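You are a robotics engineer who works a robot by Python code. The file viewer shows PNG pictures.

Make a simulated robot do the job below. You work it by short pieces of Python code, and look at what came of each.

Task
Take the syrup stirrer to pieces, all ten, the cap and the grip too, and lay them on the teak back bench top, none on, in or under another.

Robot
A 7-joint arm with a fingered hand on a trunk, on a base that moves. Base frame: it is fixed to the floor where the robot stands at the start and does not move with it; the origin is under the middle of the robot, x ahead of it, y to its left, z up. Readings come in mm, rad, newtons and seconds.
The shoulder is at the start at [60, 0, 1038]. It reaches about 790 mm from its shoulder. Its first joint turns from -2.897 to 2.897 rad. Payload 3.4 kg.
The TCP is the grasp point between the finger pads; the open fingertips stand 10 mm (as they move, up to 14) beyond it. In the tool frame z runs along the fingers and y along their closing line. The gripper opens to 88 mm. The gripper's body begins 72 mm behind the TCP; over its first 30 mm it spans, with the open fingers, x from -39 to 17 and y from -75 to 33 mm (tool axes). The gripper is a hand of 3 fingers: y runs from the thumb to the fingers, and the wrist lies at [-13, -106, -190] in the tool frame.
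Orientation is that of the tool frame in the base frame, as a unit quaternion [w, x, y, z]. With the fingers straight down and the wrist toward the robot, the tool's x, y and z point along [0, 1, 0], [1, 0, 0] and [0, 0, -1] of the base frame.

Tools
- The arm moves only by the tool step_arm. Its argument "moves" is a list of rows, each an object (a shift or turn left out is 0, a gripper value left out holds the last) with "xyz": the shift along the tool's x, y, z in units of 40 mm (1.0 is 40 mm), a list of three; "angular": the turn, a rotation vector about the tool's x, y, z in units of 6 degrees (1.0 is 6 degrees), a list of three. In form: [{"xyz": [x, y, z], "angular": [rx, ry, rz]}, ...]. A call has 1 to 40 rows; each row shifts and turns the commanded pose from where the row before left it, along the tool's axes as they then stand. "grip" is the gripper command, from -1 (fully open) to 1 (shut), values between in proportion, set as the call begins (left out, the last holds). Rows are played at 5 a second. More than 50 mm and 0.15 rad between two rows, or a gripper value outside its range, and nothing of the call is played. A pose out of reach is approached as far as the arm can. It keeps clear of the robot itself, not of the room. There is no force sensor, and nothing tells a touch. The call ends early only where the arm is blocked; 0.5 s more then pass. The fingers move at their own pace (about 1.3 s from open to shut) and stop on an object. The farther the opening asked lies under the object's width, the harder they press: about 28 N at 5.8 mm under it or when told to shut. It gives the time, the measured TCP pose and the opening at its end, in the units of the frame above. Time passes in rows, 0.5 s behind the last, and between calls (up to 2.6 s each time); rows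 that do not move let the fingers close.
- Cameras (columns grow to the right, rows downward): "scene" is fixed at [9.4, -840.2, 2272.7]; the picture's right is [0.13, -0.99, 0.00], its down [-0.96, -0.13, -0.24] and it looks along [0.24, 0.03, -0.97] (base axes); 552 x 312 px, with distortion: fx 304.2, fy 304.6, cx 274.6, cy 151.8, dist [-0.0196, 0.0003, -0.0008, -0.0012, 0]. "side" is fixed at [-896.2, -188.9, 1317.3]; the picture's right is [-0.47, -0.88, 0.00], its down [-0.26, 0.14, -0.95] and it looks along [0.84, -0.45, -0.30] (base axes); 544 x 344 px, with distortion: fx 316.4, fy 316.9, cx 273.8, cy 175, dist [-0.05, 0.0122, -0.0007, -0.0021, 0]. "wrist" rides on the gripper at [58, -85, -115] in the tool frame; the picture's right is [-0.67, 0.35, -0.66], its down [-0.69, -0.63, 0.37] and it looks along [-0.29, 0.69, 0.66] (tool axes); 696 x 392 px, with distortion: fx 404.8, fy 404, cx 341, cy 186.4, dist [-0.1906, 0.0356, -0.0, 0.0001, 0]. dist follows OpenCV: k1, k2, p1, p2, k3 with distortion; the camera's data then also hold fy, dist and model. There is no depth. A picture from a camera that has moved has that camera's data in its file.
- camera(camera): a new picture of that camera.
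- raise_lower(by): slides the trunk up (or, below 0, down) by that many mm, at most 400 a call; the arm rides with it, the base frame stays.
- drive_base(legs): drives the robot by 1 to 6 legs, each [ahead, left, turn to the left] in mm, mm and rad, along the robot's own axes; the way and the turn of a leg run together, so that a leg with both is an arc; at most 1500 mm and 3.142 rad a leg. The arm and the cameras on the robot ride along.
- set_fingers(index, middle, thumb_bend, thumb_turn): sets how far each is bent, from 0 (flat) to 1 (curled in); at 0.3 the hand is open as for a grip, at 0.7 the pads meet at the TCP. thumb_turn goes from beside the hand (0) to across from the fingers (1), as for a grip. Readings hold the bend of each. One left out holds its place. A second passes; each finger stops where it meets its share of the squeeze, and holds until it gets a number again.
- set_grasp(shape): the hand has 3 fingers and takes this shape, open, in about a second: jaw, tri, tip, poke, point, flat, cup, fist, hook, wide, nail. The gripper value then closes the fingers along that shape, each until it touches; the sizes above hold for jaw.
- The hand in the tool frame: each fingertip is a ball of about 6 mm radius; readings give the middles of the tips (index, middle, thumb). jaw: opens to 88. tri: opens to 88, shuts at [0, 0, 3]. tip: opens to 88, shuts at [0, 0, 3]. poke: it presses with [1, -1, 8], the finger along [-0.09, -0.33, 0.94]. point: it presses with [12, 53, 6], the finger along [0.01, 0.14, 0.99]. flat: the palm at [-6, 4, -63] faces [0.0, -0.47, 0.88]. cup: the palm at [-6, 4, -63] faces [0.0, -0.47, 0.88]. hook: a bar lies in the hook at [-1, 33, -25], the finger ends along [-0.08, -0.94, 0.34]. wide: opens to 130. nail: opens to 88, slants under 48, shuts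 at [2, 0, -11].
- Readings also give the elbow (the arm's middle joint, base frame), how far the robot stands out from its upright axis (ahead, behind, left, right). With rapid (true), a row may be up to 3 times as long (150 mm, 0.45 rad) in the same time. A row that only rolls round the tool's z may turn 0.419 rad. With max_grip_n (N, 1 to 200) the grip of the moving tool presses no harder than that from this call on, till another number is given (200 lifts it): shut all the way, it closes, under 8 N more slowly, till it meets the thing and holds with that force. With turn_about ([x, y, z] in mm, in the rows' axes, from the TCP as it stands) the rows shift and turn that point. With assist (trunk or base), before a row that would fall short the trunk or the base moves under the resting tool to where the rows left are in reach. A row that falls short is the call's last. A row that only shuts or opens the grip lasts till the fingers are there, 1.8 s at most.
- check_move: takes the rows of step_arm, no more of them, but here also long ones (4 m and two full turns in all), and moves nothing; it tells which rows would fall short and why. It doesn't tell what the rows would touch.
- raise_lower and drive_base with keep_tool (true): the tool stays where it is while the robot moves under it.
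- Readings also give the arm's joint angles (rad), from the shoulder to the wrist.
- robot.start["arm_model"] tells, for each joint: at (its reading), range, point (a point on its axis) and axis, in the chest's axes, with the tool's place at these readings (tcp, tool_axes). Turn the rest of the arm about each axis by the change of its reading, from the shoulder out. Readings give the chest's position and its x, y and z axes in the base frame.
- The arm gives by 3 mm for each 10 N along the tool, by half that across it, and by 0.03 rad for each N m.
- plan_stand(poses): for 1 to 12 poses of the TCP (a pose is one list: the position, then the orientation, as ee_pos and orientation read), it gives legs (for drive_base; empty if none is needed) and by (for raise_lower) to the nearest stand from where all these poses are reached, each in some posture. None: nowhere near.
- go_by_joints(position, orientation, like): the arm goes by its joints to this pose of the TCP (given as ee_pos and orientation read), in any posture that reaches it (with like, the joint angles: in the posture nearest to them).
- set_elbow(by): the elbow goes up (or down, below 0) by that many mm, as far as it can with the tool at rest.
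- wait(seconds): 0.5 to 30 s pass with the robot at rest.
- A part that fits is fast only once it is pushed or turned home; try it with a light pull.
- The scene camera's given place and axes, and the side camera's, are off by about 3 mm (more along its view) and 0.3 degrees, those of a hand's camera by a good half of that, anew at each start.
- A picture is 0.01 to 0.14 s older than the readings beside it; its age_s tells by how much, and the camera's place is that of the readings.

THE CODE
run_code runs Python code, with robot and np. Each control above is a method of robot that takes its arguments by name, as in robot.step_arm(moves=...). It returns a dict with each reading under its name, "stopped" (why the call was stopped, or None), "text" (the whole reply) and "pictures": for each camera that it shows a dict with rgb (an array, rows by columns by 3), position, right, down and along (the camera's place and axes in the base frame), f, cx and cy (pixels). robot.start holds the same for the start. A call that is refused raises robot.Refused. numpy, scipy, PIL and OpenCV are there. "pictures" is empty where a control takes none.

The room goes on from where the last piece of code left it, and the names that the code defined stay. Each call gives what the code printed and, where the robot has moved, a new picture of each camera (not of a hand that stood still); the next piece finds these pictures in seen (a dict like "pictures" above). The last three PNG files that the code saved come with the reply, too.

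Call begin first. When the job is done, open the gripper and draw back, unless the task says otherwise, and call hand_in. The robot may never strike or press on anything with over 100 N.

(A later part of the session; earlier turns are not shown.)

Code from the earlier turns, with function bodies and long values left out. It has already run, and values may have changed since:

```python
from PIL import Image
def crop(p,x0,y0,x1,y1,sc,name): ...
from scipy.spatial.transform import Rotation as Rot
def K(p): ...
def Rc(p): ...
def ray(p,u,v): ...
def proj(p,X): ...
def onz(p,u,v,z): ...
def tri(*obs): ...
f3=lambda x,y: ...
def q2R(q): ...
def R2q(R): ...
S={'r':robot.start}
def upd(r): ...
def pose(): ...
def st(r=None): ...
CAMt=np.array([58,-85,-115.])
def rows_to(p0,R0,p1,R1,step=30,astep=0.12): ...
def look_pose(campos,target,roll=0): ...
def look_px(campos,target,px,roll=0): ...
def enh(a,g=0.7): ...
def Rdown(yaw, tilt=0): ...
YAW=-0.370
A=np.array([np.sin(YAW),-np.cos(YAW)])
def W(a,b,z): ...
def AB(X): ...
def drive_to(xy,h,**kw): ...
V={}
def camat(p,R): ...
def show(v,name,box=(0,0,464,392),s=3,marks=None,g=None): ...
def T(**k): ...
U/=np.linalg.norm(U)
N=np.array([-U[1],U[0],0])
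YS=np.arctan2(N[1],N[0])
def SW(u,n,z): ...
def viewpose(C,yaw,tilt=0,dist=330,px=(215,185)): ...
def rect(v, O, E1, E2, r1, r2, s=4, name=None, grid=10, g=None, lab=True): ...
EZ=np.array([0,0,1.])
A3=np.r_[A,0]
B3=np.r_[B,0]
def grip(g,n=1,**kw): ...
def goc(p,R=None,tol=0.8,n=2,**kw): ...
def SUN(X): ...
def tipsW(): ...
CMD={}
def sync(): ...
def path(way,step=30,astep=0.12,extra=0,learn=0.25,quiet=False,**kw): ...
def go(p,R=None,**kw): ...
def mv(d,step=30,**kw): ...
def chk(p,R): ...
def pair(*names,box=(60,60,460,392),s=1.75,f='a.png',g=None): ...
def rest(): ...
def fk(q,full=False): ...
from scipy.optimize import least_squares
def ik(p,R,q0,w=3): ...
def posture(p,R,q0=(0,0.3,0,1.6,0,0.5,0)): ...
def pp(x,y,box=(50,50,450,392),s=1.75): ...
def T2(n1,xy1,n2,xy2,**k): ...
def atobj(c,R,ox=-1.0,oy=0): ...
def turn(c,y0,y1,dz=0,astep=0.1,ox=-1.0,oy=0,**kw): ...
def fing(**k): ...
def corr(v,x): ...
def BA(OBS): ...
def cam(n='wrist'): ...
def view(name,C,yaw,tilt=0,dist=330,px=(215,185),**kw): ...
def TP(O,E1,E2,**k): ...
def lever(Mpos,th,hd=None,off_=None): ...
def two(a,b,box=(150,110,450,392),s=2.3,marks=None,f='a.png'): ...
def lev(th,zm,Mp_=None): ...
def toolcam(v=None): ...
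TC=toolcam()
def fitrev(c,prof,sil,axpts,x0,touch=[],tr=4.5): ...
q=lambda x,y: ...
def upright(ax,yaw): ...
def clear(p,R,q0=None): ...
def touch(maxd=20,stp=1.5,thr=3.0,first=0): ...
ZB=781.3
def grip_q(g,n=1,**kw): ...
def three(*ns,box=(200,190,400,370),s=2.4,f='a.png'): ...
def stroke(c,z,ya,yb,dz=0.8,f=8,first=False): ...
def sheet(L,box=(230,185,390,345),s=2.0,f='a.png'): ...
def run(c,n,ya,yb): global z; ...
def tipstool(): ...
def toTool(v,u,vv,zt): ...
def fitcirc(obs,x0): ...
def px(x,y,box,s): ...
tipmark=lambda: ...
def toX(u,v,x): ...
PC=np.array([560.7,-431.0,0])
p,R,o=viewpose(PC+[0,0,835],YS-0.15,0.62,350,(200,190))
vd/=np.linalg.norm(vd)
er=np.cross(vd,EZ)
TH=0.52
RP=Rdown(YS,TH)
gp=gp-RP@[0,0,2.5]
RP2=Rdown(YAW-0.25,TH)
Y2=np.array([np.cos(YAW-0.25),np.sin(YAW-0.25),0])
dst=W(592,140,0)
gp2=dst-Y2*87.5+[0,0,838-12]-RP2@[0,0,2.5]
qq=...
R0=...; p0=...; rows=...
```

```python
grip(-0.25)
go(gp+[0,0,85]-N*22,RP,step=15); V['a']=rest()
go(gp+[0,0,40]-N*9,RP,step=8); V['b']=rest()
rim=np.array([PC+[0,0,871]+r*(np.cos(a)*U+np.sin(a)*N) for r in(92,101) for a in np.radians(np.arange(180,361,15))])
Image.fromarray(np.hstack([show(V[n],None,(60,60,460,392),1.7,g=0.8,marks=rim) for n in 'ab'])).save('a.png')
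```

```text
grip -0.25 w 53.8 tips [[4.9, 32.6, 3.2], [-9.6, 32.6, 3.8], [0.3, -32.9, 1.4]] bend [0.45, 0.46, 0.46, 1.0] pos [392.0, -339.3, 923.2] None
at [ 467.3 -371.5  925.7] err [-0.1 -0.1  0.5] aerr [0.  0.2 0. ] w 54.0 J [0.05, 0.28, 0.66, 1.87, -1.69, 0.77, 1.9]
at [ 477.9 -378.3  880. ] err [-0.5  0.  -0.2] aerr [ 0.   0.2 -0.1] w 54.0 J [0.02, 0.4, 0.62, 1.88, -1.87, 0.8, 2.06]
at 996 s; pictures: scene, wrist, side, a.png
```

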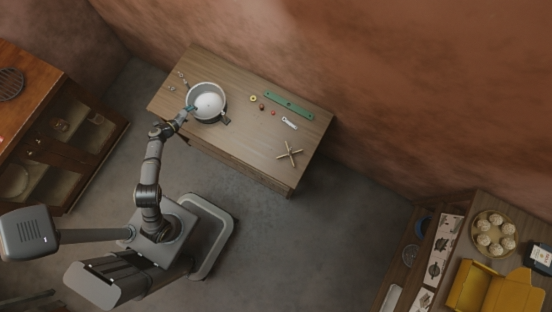

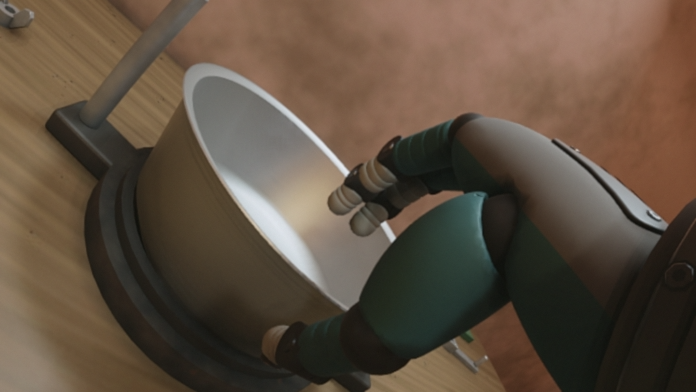

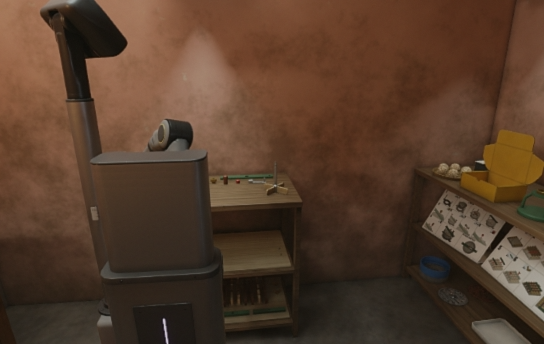

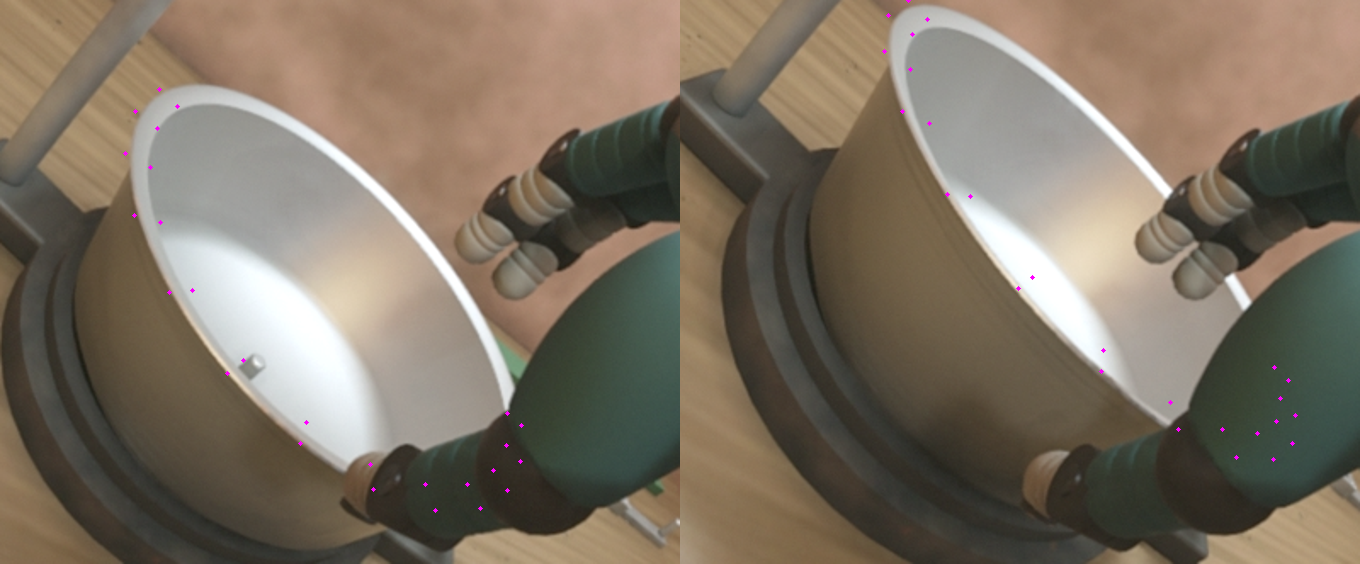

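```python
go(gp+U*1.5+[0,0,-1],RP,step=6); V['a0']=rest()
grip(0.5,1,max_grip_n=200); grip(1,5); V['a']=rest()
mv([0,0,12],step=2); V['b']=rest(); print(S['r']['fingertips'],pose()[0]-CMD['p'])
Image.fromarray(np.hstack([show(V[n],None,(60,0,460,392),1.2,g=0.8) for n in ('a0','a','b')])).save('a.png')
```

```text
at [ 483.3 -383.8  839. ] err [-1.9  0.6 -0.2] aerr [0.  0.1 0.1] w 54.0 J [0.0, 0.51, 0.58, 1.89, -2.01, 0.84, 2.18]
grip 0.5 w 19.7 tips [[5.2, 15.8, 3.0], [-8.7, 16.5, 2.7], [0.2, -17.4, 2.7]] bend [0.6, 0.6, 0.62, 1.0] pos [483.2, -383.8, 839.0] None
grip 1 w 2.4 tips [[4.7, 7.0, 2.8], [-8.5, 7.9, 3.3], [-0.1, -2.7, 2.0]] bend [0.7, 0.68, 0.72, 1.0] pos [483.8, -383.9, 837.3] None
at [ 483.  -383.1  847.7] err [-1.7  1.1 -3.4] aerr [ 0.2  0.3 -0.1] w 2.0 J [0.01, 0.48, 0.58, 1.88, -1.97, 0.82, 2.15]
[[4.7, 7.0, 2.8], [-8.5, 8.0, 2.8], [-0.1, -2.7, 2.0]] [-1.6  1.1 -3.2]
at 1005 s; pictures: scene, wrist, side, a.png
```

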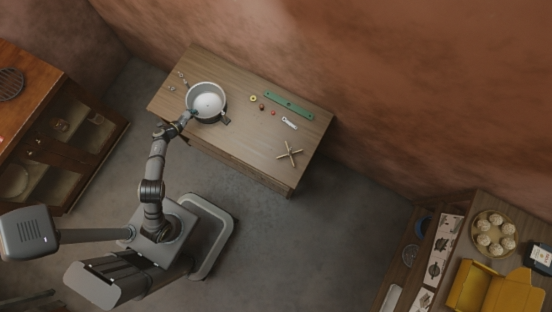

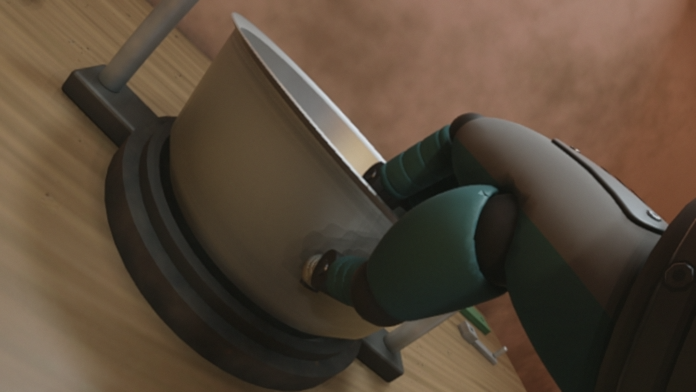

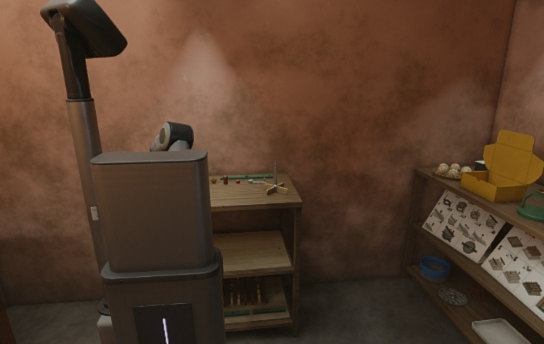

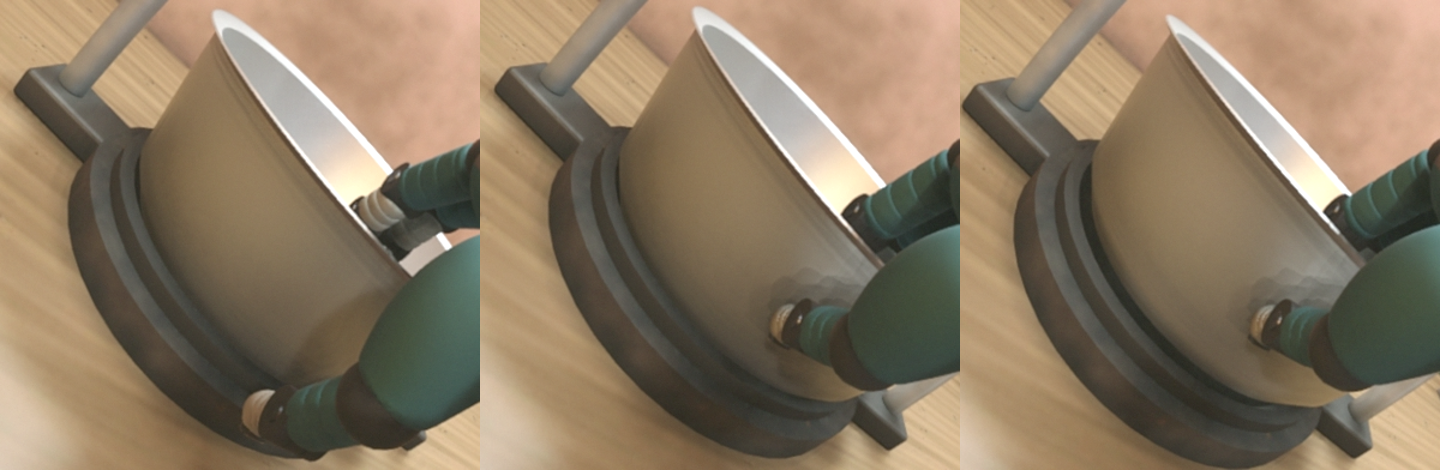

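```python
mv([0,0,15],step=2.5); V['a']=rest(); mv([0,0,15],step=2.5); V['c']=rest(); print(S['r']['fingertips'],pose()[0]-CMD['p'])
Image.fromarray(np.hstack([show(V[n],None,(60,0,460,392),1.2,g=0.8) for n in ('b','a','c')])).save('a.png')
```

```text
at [ 484.3 -384.8  865.6] err [-0.4 -0.6 -0.5] aerr [ 0.2 -0.1 -0. ] w 2.1 J [0.01, 0.44, 0.59, 1.87, -1.92, 0.81, 2.11]
at [ 484.2 -385.4  880.1] err [-0.5 -1.2 -1. ] aerr [ 0.2  0.  -0.1] w 2.3 J [0.02, 0.41, 0.6, 1.86, -1.87, 0.79, 2.05]
[[4.7, 7.0, 2.8], [-11.2, 6.2, 2.9], [-0.6, -4.4, 0.3]] [-0.5 -1.2 -1. ]
at 1009 s; pictures: scene, wrist, side, a.png
```

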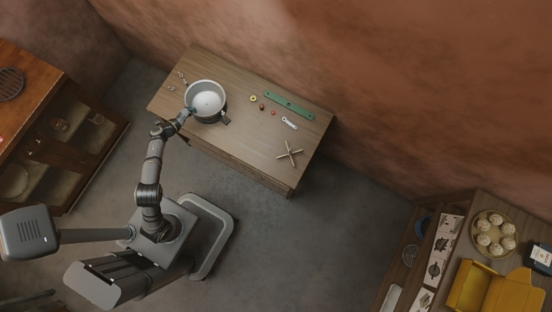

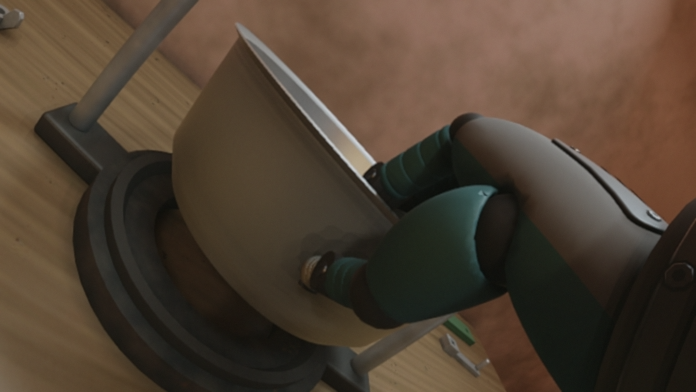

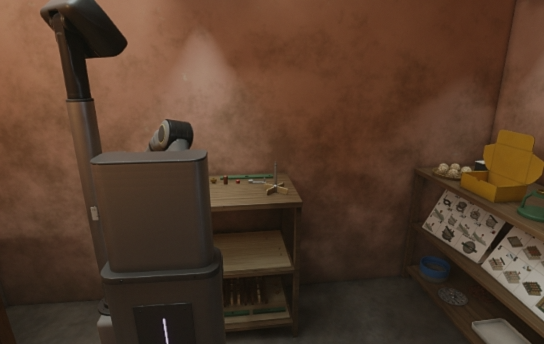

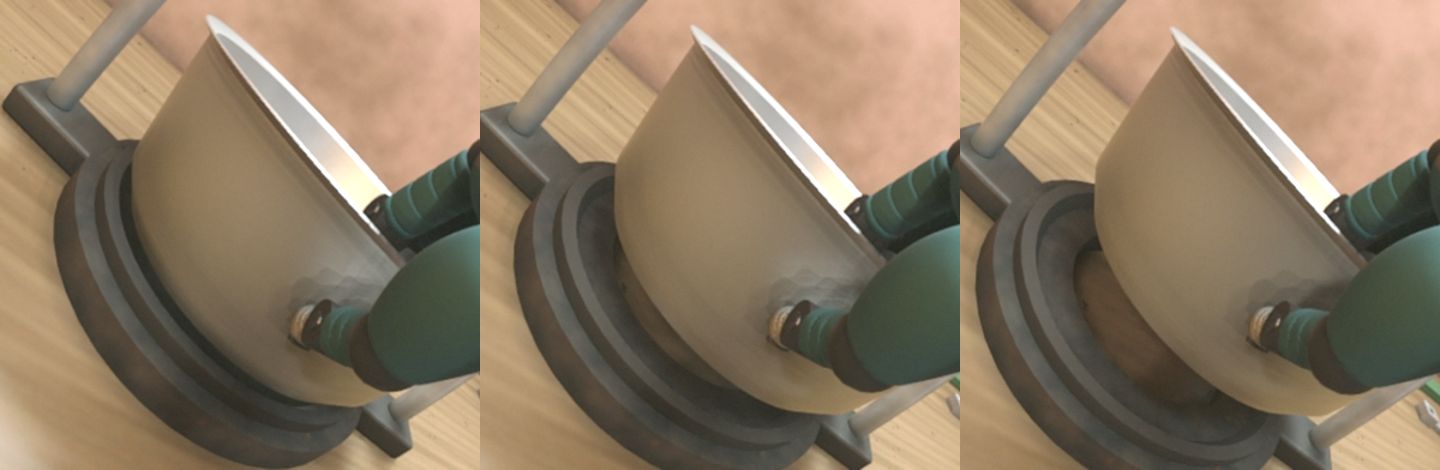

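```python
RP1=Rdown(YS,TH+0.09)
go(CMD['p']+[0,0,40],RP1,step=6,astep=0.02,learn=0); go(np.r_[CMD['p'][:2],1010],step=8,learn=0); V['a']=rest(); print(S['r']['fingertips'])
Image.fromarray(np.hstack([show(V[n],None,(0,0,460,392),1.2,g=0.8) for n in ('c','a')])).save('a.png')
```

```text
at [ 482.6 -383.6  920. ] err [-2.1  0.6 -1.1] aerr [-0.  -0.2 -0.2] w 2.8 J [0.01, 0.33, 0.6, 1.88, -1.9, 0.82, 2.07]
at [ 483.1 -382.6 1009.2] err [-1.6  1.6 -0.8] aerr [-0.2 -0.5 -0.2] w 0.0 J [0.04, 0.2, 0.62, 1.73, -1.58, 0.74, 1.72]
[[3.8, -7.7, -2.9], [-7.8, -4.5, -1.9], [19.8, 17.6, -10.6]]
at 1014 s; pictures: scene, wrist, side, a.png
```

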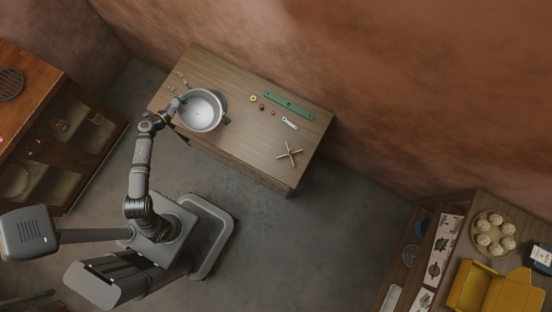

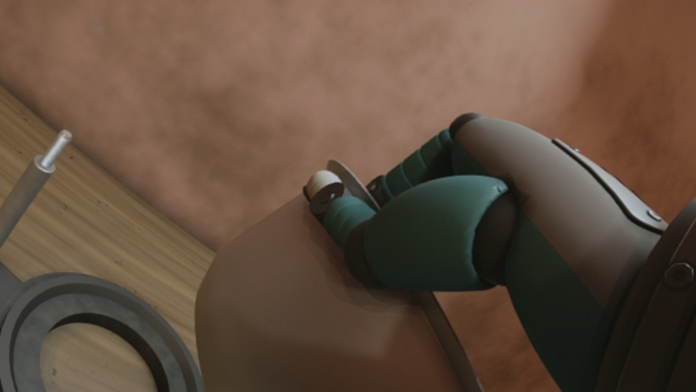

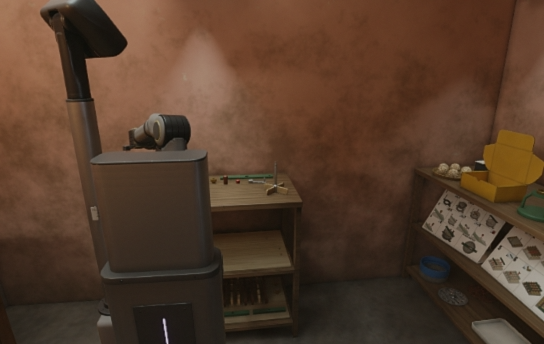

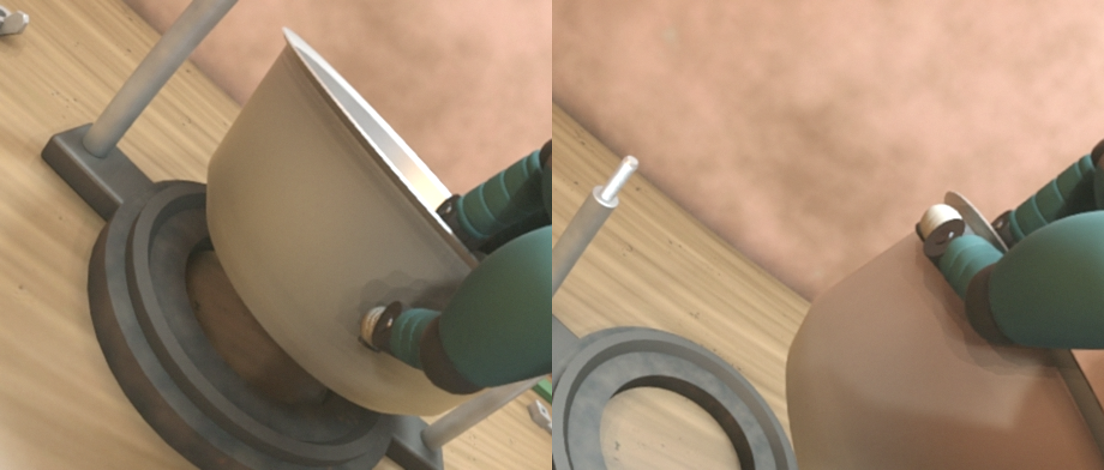

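```python
sv=seen['scene']; crop(sv,150,65,250,150,10,'a.png')
Image.fromarray(show(V['a'],None,(150,120,560,392),3,g=0.6)).save('b.png')
print(tipsW(),[SUN(t) for t in tipsW()],S['r']['bend'])
```

```text
[[ 478.7 -376.1 1007.7]
 [ 475.2 -387.7 1008.7]
 [ 501.  -371.3 1028.5]] [array([  -2.9, -101.8, 1007.7]), array([   8.7,  -98.7, 1008.7]), array([ -18.8,  -85.5, 1028.5])] [0.75, 0.74, 0.84, 0.9]
at 1014 s; pictures: a.png, b.png
```

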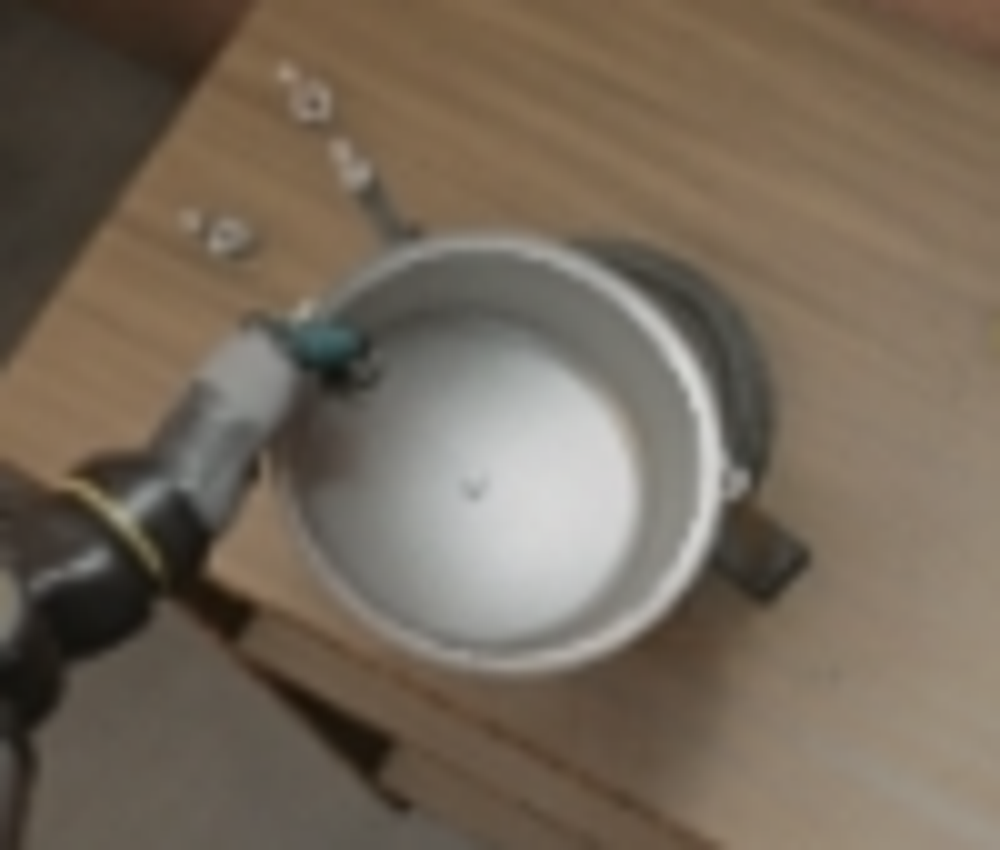

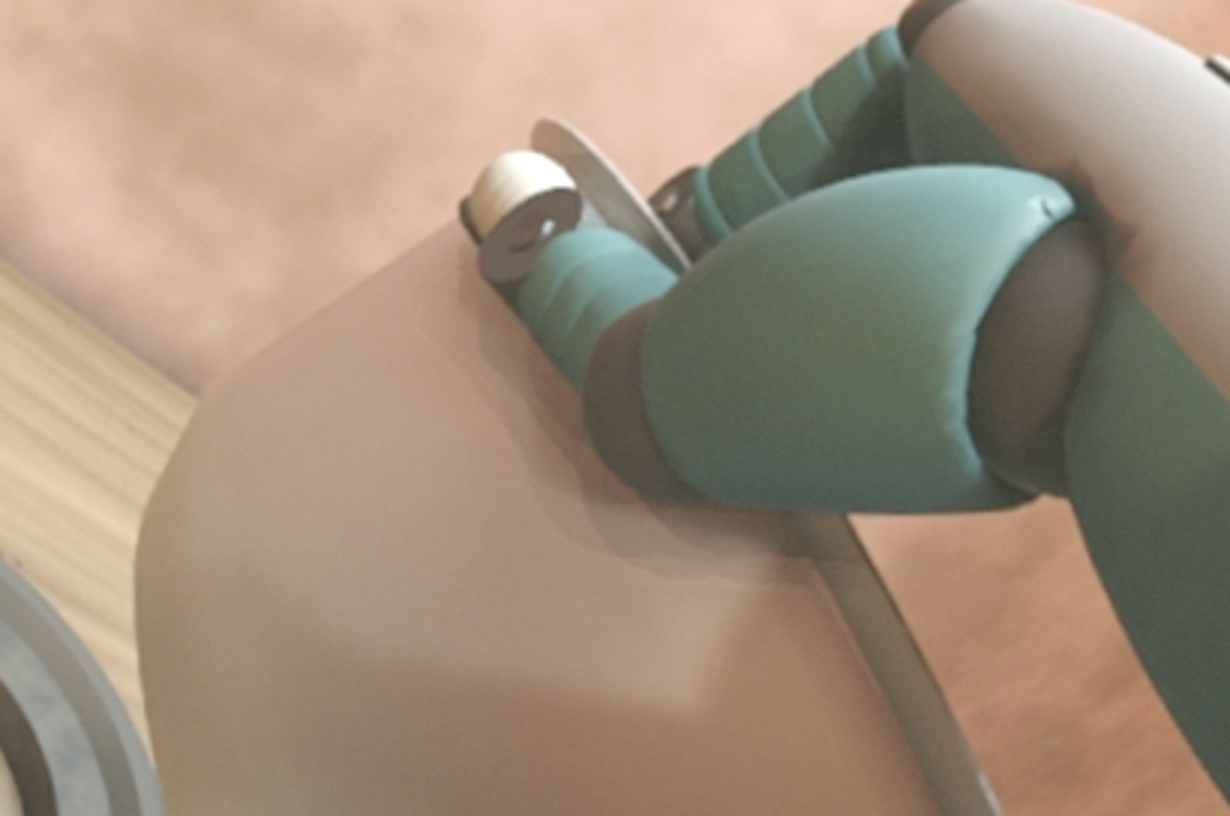

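```python
def sp(x,y): return ((x+.5)/10-.5+150,(y+.5)/10-.5+65)
def wp(x,y): return ((x+.5)/3-.5+150,(y+.5)/3-.5+120)
# scene camera offset from known marks
for n,uv,Pk in [('studL',sp(342,150),SW(-125.4,-1.4,925)),('studR',sp(737,482),SW(124.7,-4.8,925)),('nut1',sp(228,237),W(72,150,791)),('nut2',sp(312,100),W(70,240,791))]:
    print(n,np.array(uv)-proj(sv,Pk)[0])
doff=np.mean([np.array(sp(342,150))-proj(sv,SW(-125.4,-1.4,925))[0],np.array(sp(737,482))-proj(sv,SW(124.7,-4.8,925))[0]],0)
rs=[sp(*a) for a in [(480,228),(570,245),(650,295),(705,375),(727,460),(712,545),(660,620),(590,662),(510,677),(430,657),(350,605),(295,530),(340,288),(400,245)]]
rw=[wp(*a) for a in [(532,140),(545,118),(590,140),(650,200),(692,265),(850,520),(930,660),(1000,810)]]
bw=[wp(*a) for a in [(140,530),(136,620),(148,740),(160,810)]]
ww=[wp(*a) for a in [(465,225),(350,290),(230,372)]]
def circ(c,n,r,h):
    e1=np.cross(n,[1,0,0]);e1/=np.linalg.norm(e1);e2=np.cross(n,e1);a=np.linspace(0,2*np.pi,720)[:,None]
    return c+h*n+r*(np.cos(a)*e1+np.sin(a)*e2)
def rd(o,d,Pp): q=Pp-o; return np.linalg.norm(q-np.outer(q@d,d),axis=1).min()
def f(x):
    c=x[:3]; n=np.array([x[3],x[4],1]); n/=np.linalg.norm(n); Cr=circ(c,n,101,0); r=[]
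    for uv in rs: r.append(rd(*ray(sv,*(np.array(uv)-doff)),Cr)/2)
    for uv in rw: r.append(rd(*ray(V['a'],*uv),Cr)/1)
    for uv in bw: r.append(rd(*ray(V['a'],*uv),circ(c,n,78,-76))/3)
    r+=list((proj(sv,c-68*n)[0]+doff-sp(474,487))/0.4)
    return r
best=min((least_squares(f,np.r_[SW(80,-70,z0),t1,t2],x_scale=[1,1,1,.01,.01],diff_step=None) for z0 in(1000,1020) for t1,t2 in[(-.1,-.2),(0.1,-0.2),(-.2,-.1)]),key=lambda s:s.cost)
x=best.x; pn=np.array([x[3],x[4],1]); pn/=np.linalg.norm(pn); pc=x[:3]
print(best.cost,np.round(best.fun,1)); print(SUN(pc),AB(pc),np.round([pn@U,pn@N,pn[2]],2).tolist(),np.degrees(np.arccos(pn[2])))
bot=circ(pc,pn,78,-77); print('bottom centre',SUN(pc-77*pn),AB(pc-77*pn),'lowest',SUN(bot[bot[:,2].argmin()]))
for t in tipsW(): q=t-pc; print('tip h,r',q@pn,np.linalg.norm(q-(q@pn)*pn))
```

```text
studL [-2.6 -2.5]
studR [-1.  -0.8]
nut1 [-1.7 -2.6]
nut2 [-2.3 -2.6]
15.582551893355781 [0.6 0.3 0.2 1.1 0.8 0.8 0.6 0.3 0.3 0.6 1.2 1.1 0.8 0.3 1.9 2.9 0.7 0.5 0.2 0.3 0.3 0.4 1.5 1.1 0.7 0.5 2.6 0.1]
[  71.2  -74.8 1003.2] [ 350.4   76.2 1003.2] [0.35, 0.16, 0.92] 22.47450417943062
bottom centre [ 44.3 -86.8 932. ] [321.8  69.4 932. ] lowest [110.1 -57.3 902.2]
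tip h,r -25.9105473541139 74.624740009003
tip h,r -20.453759169892972 63.912935764196334
tip h,r -9.665223904227494 93.61170241305139
at 1014 s; pictures: none, as the robot has not moved
```

```python
p0,R0=pose()
pcT=R0.T@(pc-p0); pnT=R0.T@pn; low=bot[bot[:,2].argmin()]; lowT=R0.T@(low-p0)
k=np.cross(pn,EZ); ang=np.arcsin(np.linalg.norm(k)); k/=np.linalg.norm(k)
Rl=Rot.from_rotvec(k*ang).as_matrix()@R0
cen=W(598,140,ZB+77)
pl=cen-Rl@pcT; lowW=pl+Rl@lowT; ptouch=lowW-R0@lowT
print('level pose',AB(pl),'cam',AB(pl+Rl@CAMt),'wrist',AB(pl+Rl@[-13,-106,-190]),'low',AB(lowW))
print('touch pose',AB(ptouch),'cam',AB(ptouch+R0@CAMt),'now',AB(p0))
sh=AB(ptouch)-AB(p0); print('shift',sh)
off3=A3*sh[0]
qq=np.array(S['r']['joint angles'])
seq=[(p0+[0,0,45]+B3*sh[1],R0),(ptouch-off3+[0,0,80],R0),(ptouch-off3,R0),(pl-off3,Rl)]
for P_,R_ in seq:
    qq,e=ik(P_,R_,qq); _,_,J=fk(qq,True); print(AB(P_+off3),np.round(qq,2).tolist(),round(e,1),[AB(x+off3).round().tolist() for x in J[[3,5,6]]])
```

```text
level pose [528.3 135.2 836.8] cam [436.7  11.  837.7] wrist [473.7 -66.6 898.7] low [673.9 158.  781.3]
touch pose [559.8 142.6 888.8] cam [477.2  20.5 934.6] now [ 277.9   70.7 1009.7]
shift [ 282.    71.9 -120.9]
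[ 559.8  142.6 1054.7] [0.01, 0.47, 0.64, 1.25, -1.47, 0.8, 1.35] 0.1 [[701.0, -317.0, 1137.0], [535.0, -52.0, 1149.0], [548.0, 13.0, 1128.0]]
[559.8 142.6 968.8] [-0.0, 0.51, 0.58, 1.47, -1.73, 0.76, 1.71] 0.1 [[702.0, -308.0, 1131.0], [535.0, -52.0, 1064.0], [548.0, 14.0, 1042.0]]
[559.8 142.6 888.8] [-0.02, 0.62, 0.54, 1.58, -1.99, 0.79, 2.01] 0.1 [[699.0, -285.0, 1113.0], [535.0, -52.0, 984.0], [548.0, 14.0, 962.0]]
[528.3 135.2 836.8] [-0.26, 0.83, 0.42, 1.51, -2.18, 1.1, 1.91] 0.0 [[653.0, -256.0, 1070.0], [474.0, -66.0, 898.0], [492.0, 0.0, 889.0]]
at 1014 s; pictures: none, as the robot has not moved
```

```python
T0=tipstool()
mv([0,0,45]+B3*35,step=5,quiet=True); mv(B3*(sh[1]-35),step=6); print(S['r']['fingertips'])
V['a']=cam()
if np.abs(tipstool()-T0).max()<6:
    h=S['r']['robot x, y, heading'][2]; dv=A*282
    upd(robot.drive_base(legs=[[float(np.cos(h)*dv[0]+np.sin(h)*dv[1]),float(-np.sin(h)*dv[0]+np.cos(h)*dv[1]),0]])); st(); sync(); print(S['r']['fingertips'])
    V['b']=cam()
    go(ptouch+[0,0,22],step=10,learn=0); V['c']=cam(); print(S['r']['fingertips'])
Image.fromarray(np.hstack([show(V[n],None,(0,60,560,392),0.85,g=0.7) for n in 'abc'])).save('a.png')
```

```text
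at [ 550.  -409.2 1054.1] err [-1.8  1.  -0.9] aerr [ 0.1 -0.  -0.1] w 0.0 J [0.02, 0.48, 0.67, 1.26, -1.48, 0.81, 1.36]
[[3.8, -7.7, -2.9], [-7.8, -4.5, -1.9], [19.8, 17.6, -10.6]]
t 1020.8 pos [449.4, -667.7, 1054.0] q [0.261, 0.835, 0.462, 0.146] w 0.0 J [0.024, 0.475, 0.668, 1.257, -1.485, 0.808, 1.36] base [-223.3, -576.4, -0.382] trunk [-391.0, 199.0] stopped None
[[3.8, -7.7, -2.9], [-7.8, -4.5, -1.9], [19.8, 17.6, -10.6]]
at [ 448.7 -672.7  910.1] err [ 0.2 -0.2 -0.7] aerr [-0.1 -0.1 -0.1] w 0.0 J [-0.04, 0.57, 0.52, 1.57, -1.92, 0.76, 1.95]
[[3.7, -6.7, -1.9], [-7.8, -4.5, -1.9], [19.8, 17.6, -10.6]]
at 1024 s; pictures: scene, wrist, side, a.png
```

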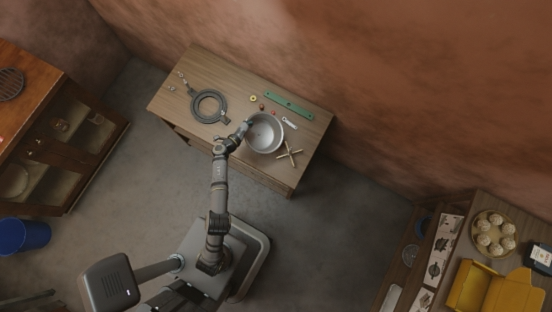

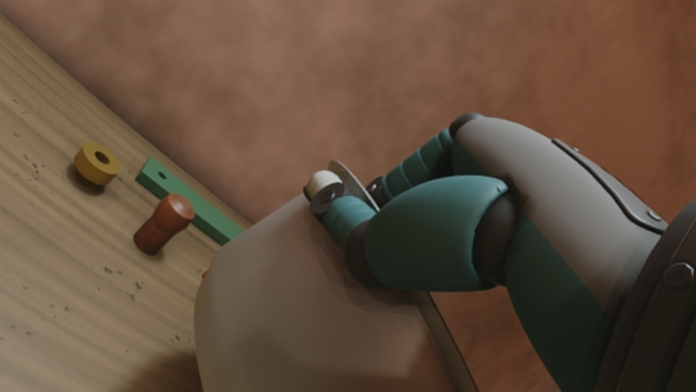

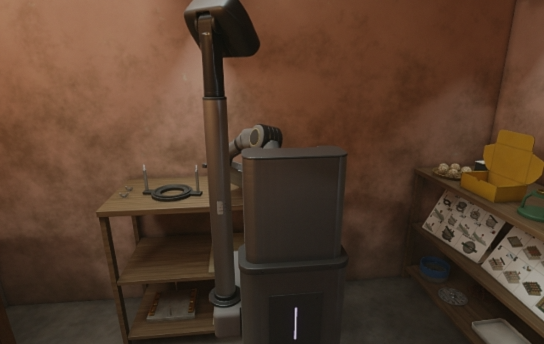

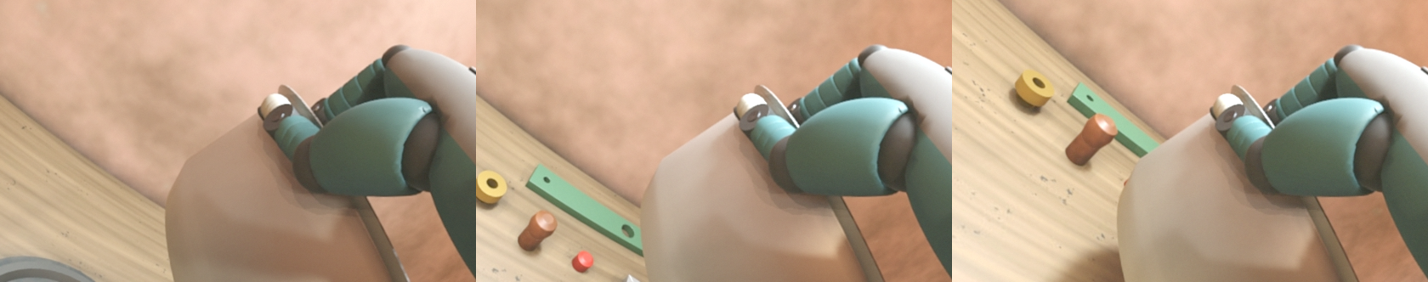

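```python
way=[]
for i in range(1,11):
    Ri=Rot.from_rotvec(k*ang*i/10).as_matrix()@R0
    way.append((lowW+[0,0,22-8*i/10]-Ri@lowT,Ri))
path(way,step=4,astep=0.02,learn=0); V['a']=rest(); print(S['r']['fingertips'])
ok=touch(20,2,thr=3.0); V['b']=rest(); print(ok,S['r']['fingertips'],pose()[0]-pl)
Image.fromarray(np.hstack([show(V[n],None,(0,60,560,392),1.2,g=0.7) for n in 'ab'])).save('a.png')
```

```text
at [ 452.5 -639.6  849.7] err [-0.5  0.8 -1.1] aerr [ 0.2 -0.1  0.2] w 0.0 J [-0.26, 0.79, 0.4, 1.52, -2.16, 1.08, 1.91]
[[4.0, -6.6, -2.7], [-7.8, -4.5, -1.9], [19.8, 17.6, -10.6]]
[(849.0, 0.2), (846.6, -0.2), (842.9, -1.9), (841.9, -0.9), (840.8, -0.0), (838.7, -0.1), (836.4, -0.4), (835.0, 0.2), (832.7, -0.1), (832.3, 1.5)]
False [[4.0, -6.6, -2.7], [-7.8, -4.5, -1.9], [19.8, 17.6, -10.6]] [-1.1  1.  -4.6]
at 1036 s; pictures: scene, wrist, side, a.png
```

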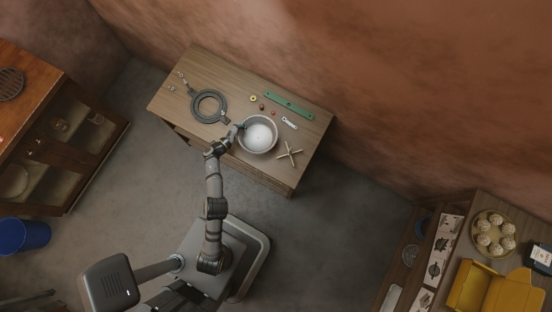

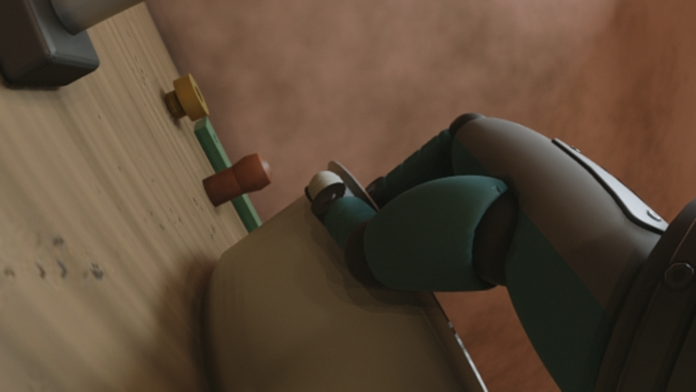

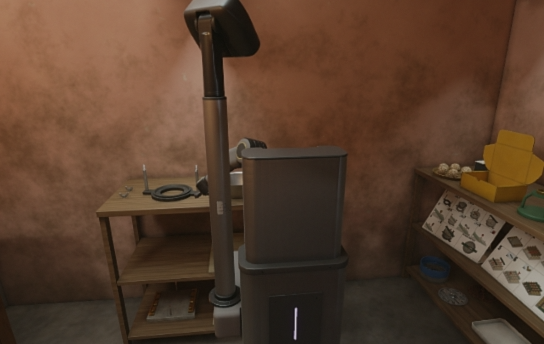

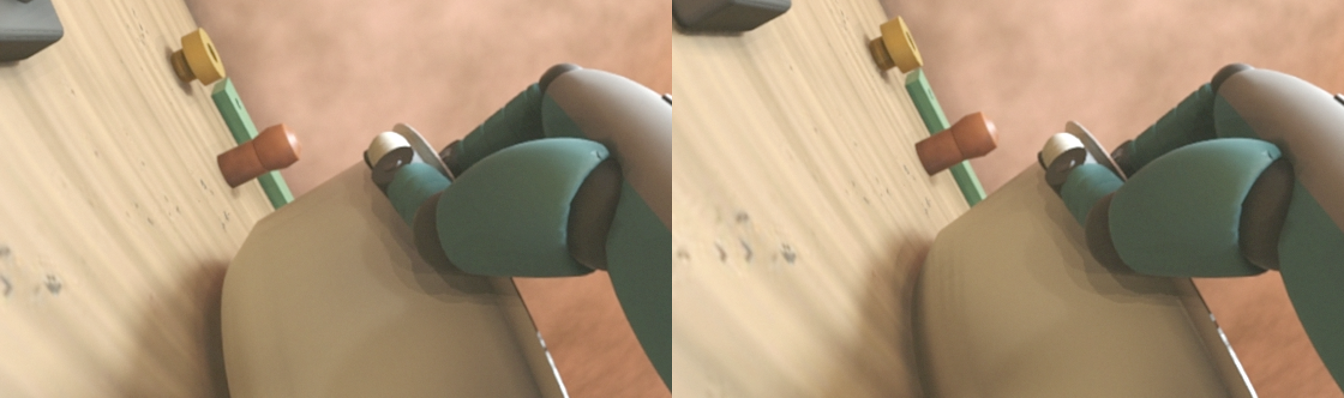

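```python
touch(3,1.5,thr=2.6)
grip(0.8,2,max_grip_n=8); grip(0.5,3); V['a']=rest(); grip(0.1,3); V['b']=rest()
Image.fromarray(np.hstack([show(V[n],None,(0,60,560,392),1.2,g=0.7) for n in 'ab'])).save('a.png')
crop(cam('scene'),205,85,315,185,7,'b.png')
```

```text
[(832.2, 2.9)]
grip 0.8 w 11.7 tips [[5.2, 10.7, 2.6], [-8.8, 5.6, 1.9], [1.0, -9.3, 2.1]] bend [0.66, 0.7, 0.64, 1.0] pos [451.5, -642.0, 831.3] None
grip 0.5 w 21.8 tips [[4.8, 17.0, 3.4], [-9.3, 17.5, 3.0], [-0.4, -17.2, 2.6]] bend [0.6, 0.61, 0.61, 1.0] pos [452.3, -638.4, 829.4] None
grip 0.1 w 38.7 tips [[5.2, 24.6, 2.9], [-8.4, 25.2, 2.8], [0.1, -26.1, 2.7]] bend [0.52, 0.53, 0.53, 1.0] pos [452.4, -638.4, 829.4] None
at 1042 s; pictures: scene, wrist, side, a.png, b.png
```

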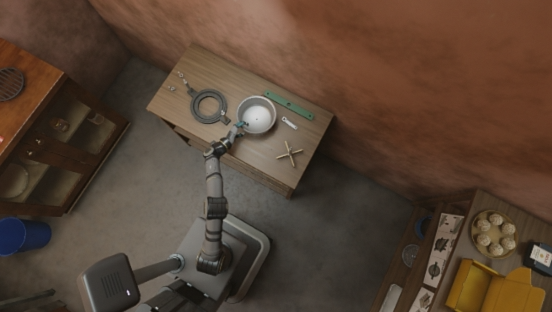

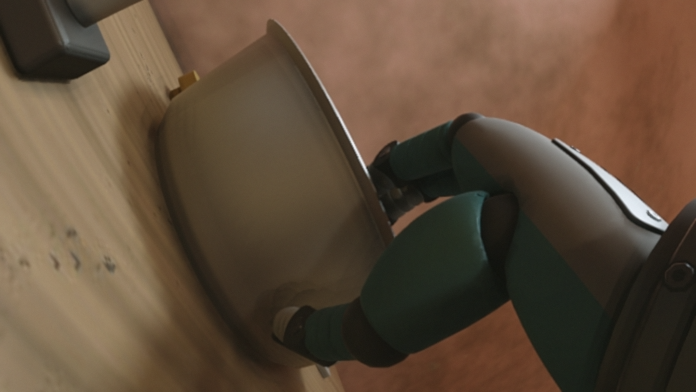

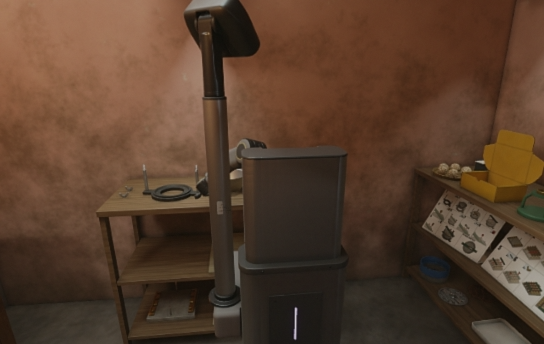

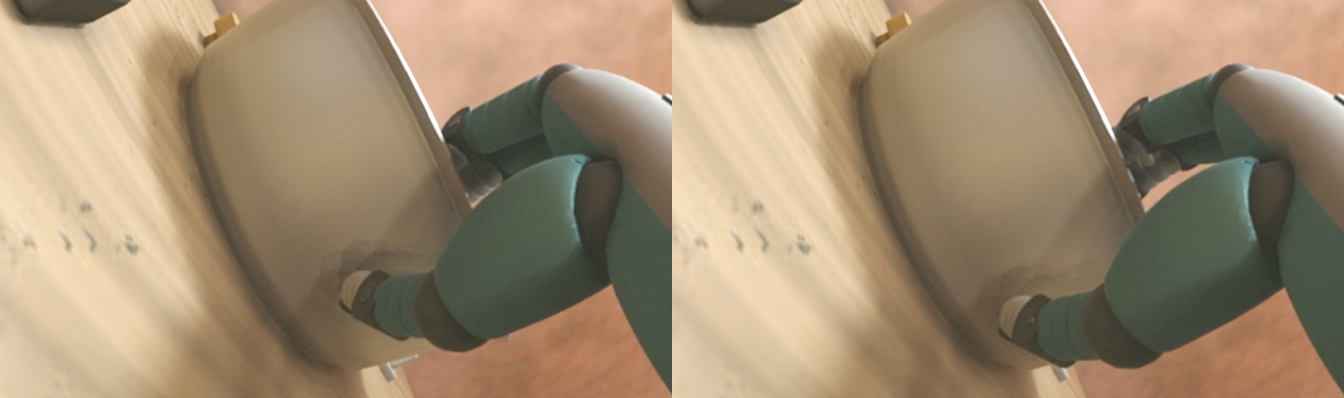

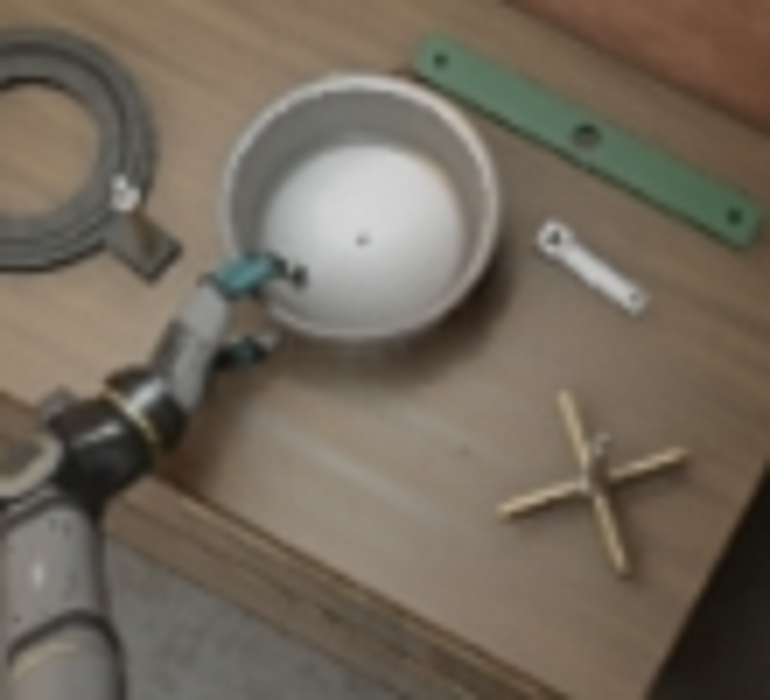

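```python
sv=cam('scene')
def spx(x,y): return np.array([(x+.5)/7-.5+205,(y+.5)/7-.5+85])
print('pin',AB(onz(sv,*(spx(363,239)-doff),ZB+8)),'rim c',AB(onz(sv,*(spx(360,207)-doff),ZB+76)),[AB(t) for t in tipsW()])
mv([0,0,3]); mv(A3*18-B3*40,step=3); V['a']=rest(); crop(cam('scene'),205,85,315,185,7,'b.png'); print(S['r']['fingertips'])
```

```text
pin [542.8 221.8 789.3] rim c [544.4 221.9 857.3] [array([521. , 155.1, 842. ]), array([533.4, 152.7, 847.1]), array([529.7, 116.2, 810.3])]
at [ 451.3 -639.   833.1] err [-1.7  1.4  0.8] aerr [-0.1 -0.2  0. ] w 38.7 J [-0.26, 0.83, 0.42, 1.52, -2.2, 1.11, 1.94]
at [ 409.8 -641.2  833. ] err [0.6 1.5 0.7] aerr [ 0.  -0.1  0.1] w 39.1 J [-0.22, 0.71, 0.43, 1.76, -2.21, 1.16, 2.04]
[[4.8, 24.4, 3.7], [-10.0, 24.8, 2.6], [0.2, -27.2, 2.9]]
at 1047 s; pictures: scene, wrist, side, b.png
```

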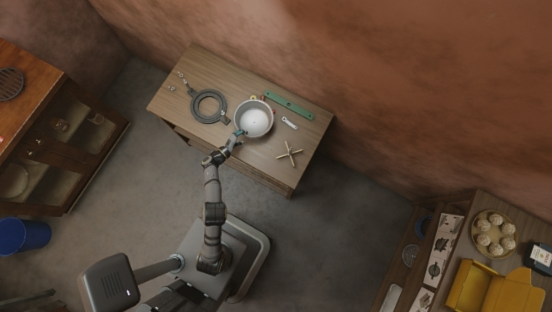

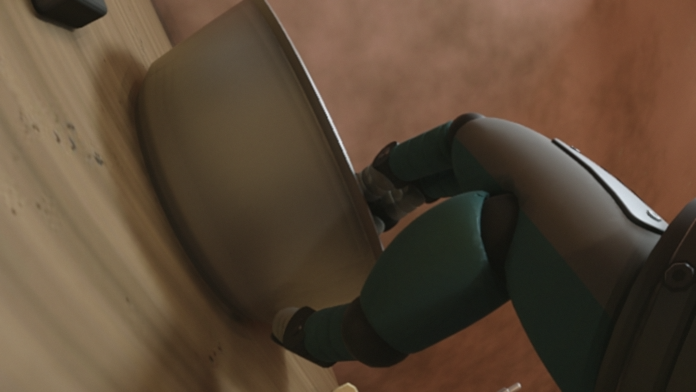

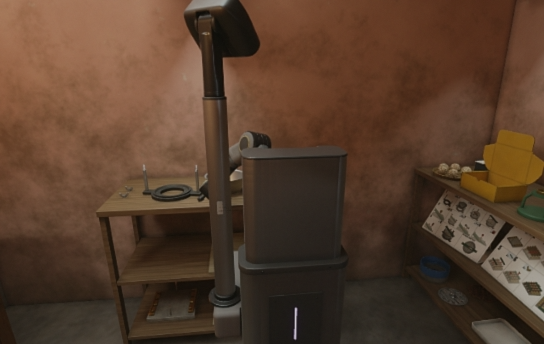

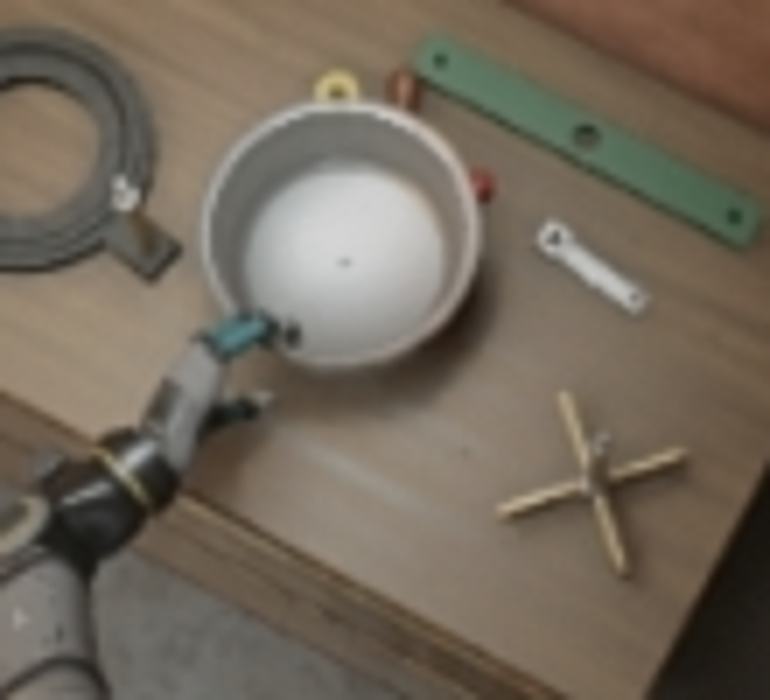

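```python
mv(A3*50-B3*45,step=3); V['a']=rest(); sv=cam('scene'); crop(sv,205,85,315,185,7,'b.png'); print([AB(t) for t in tipsW()])
```

```text
at [ 348.6 -672.5  831.5] err [-0.5  0.6 -0.8] aerr [-0.  -0.3  0.1] w 40.0 J [-0.14, 0.52, 0.42, 2.06, -2.27, 1.17, 2.2]
[array([590.3,  71.4, 844.4]), array([602.9,  68.6, 850.1]), array([599.1,  31. , 811.5])]
at 1053 s; pictures: scene, wrist, side, b.png
```

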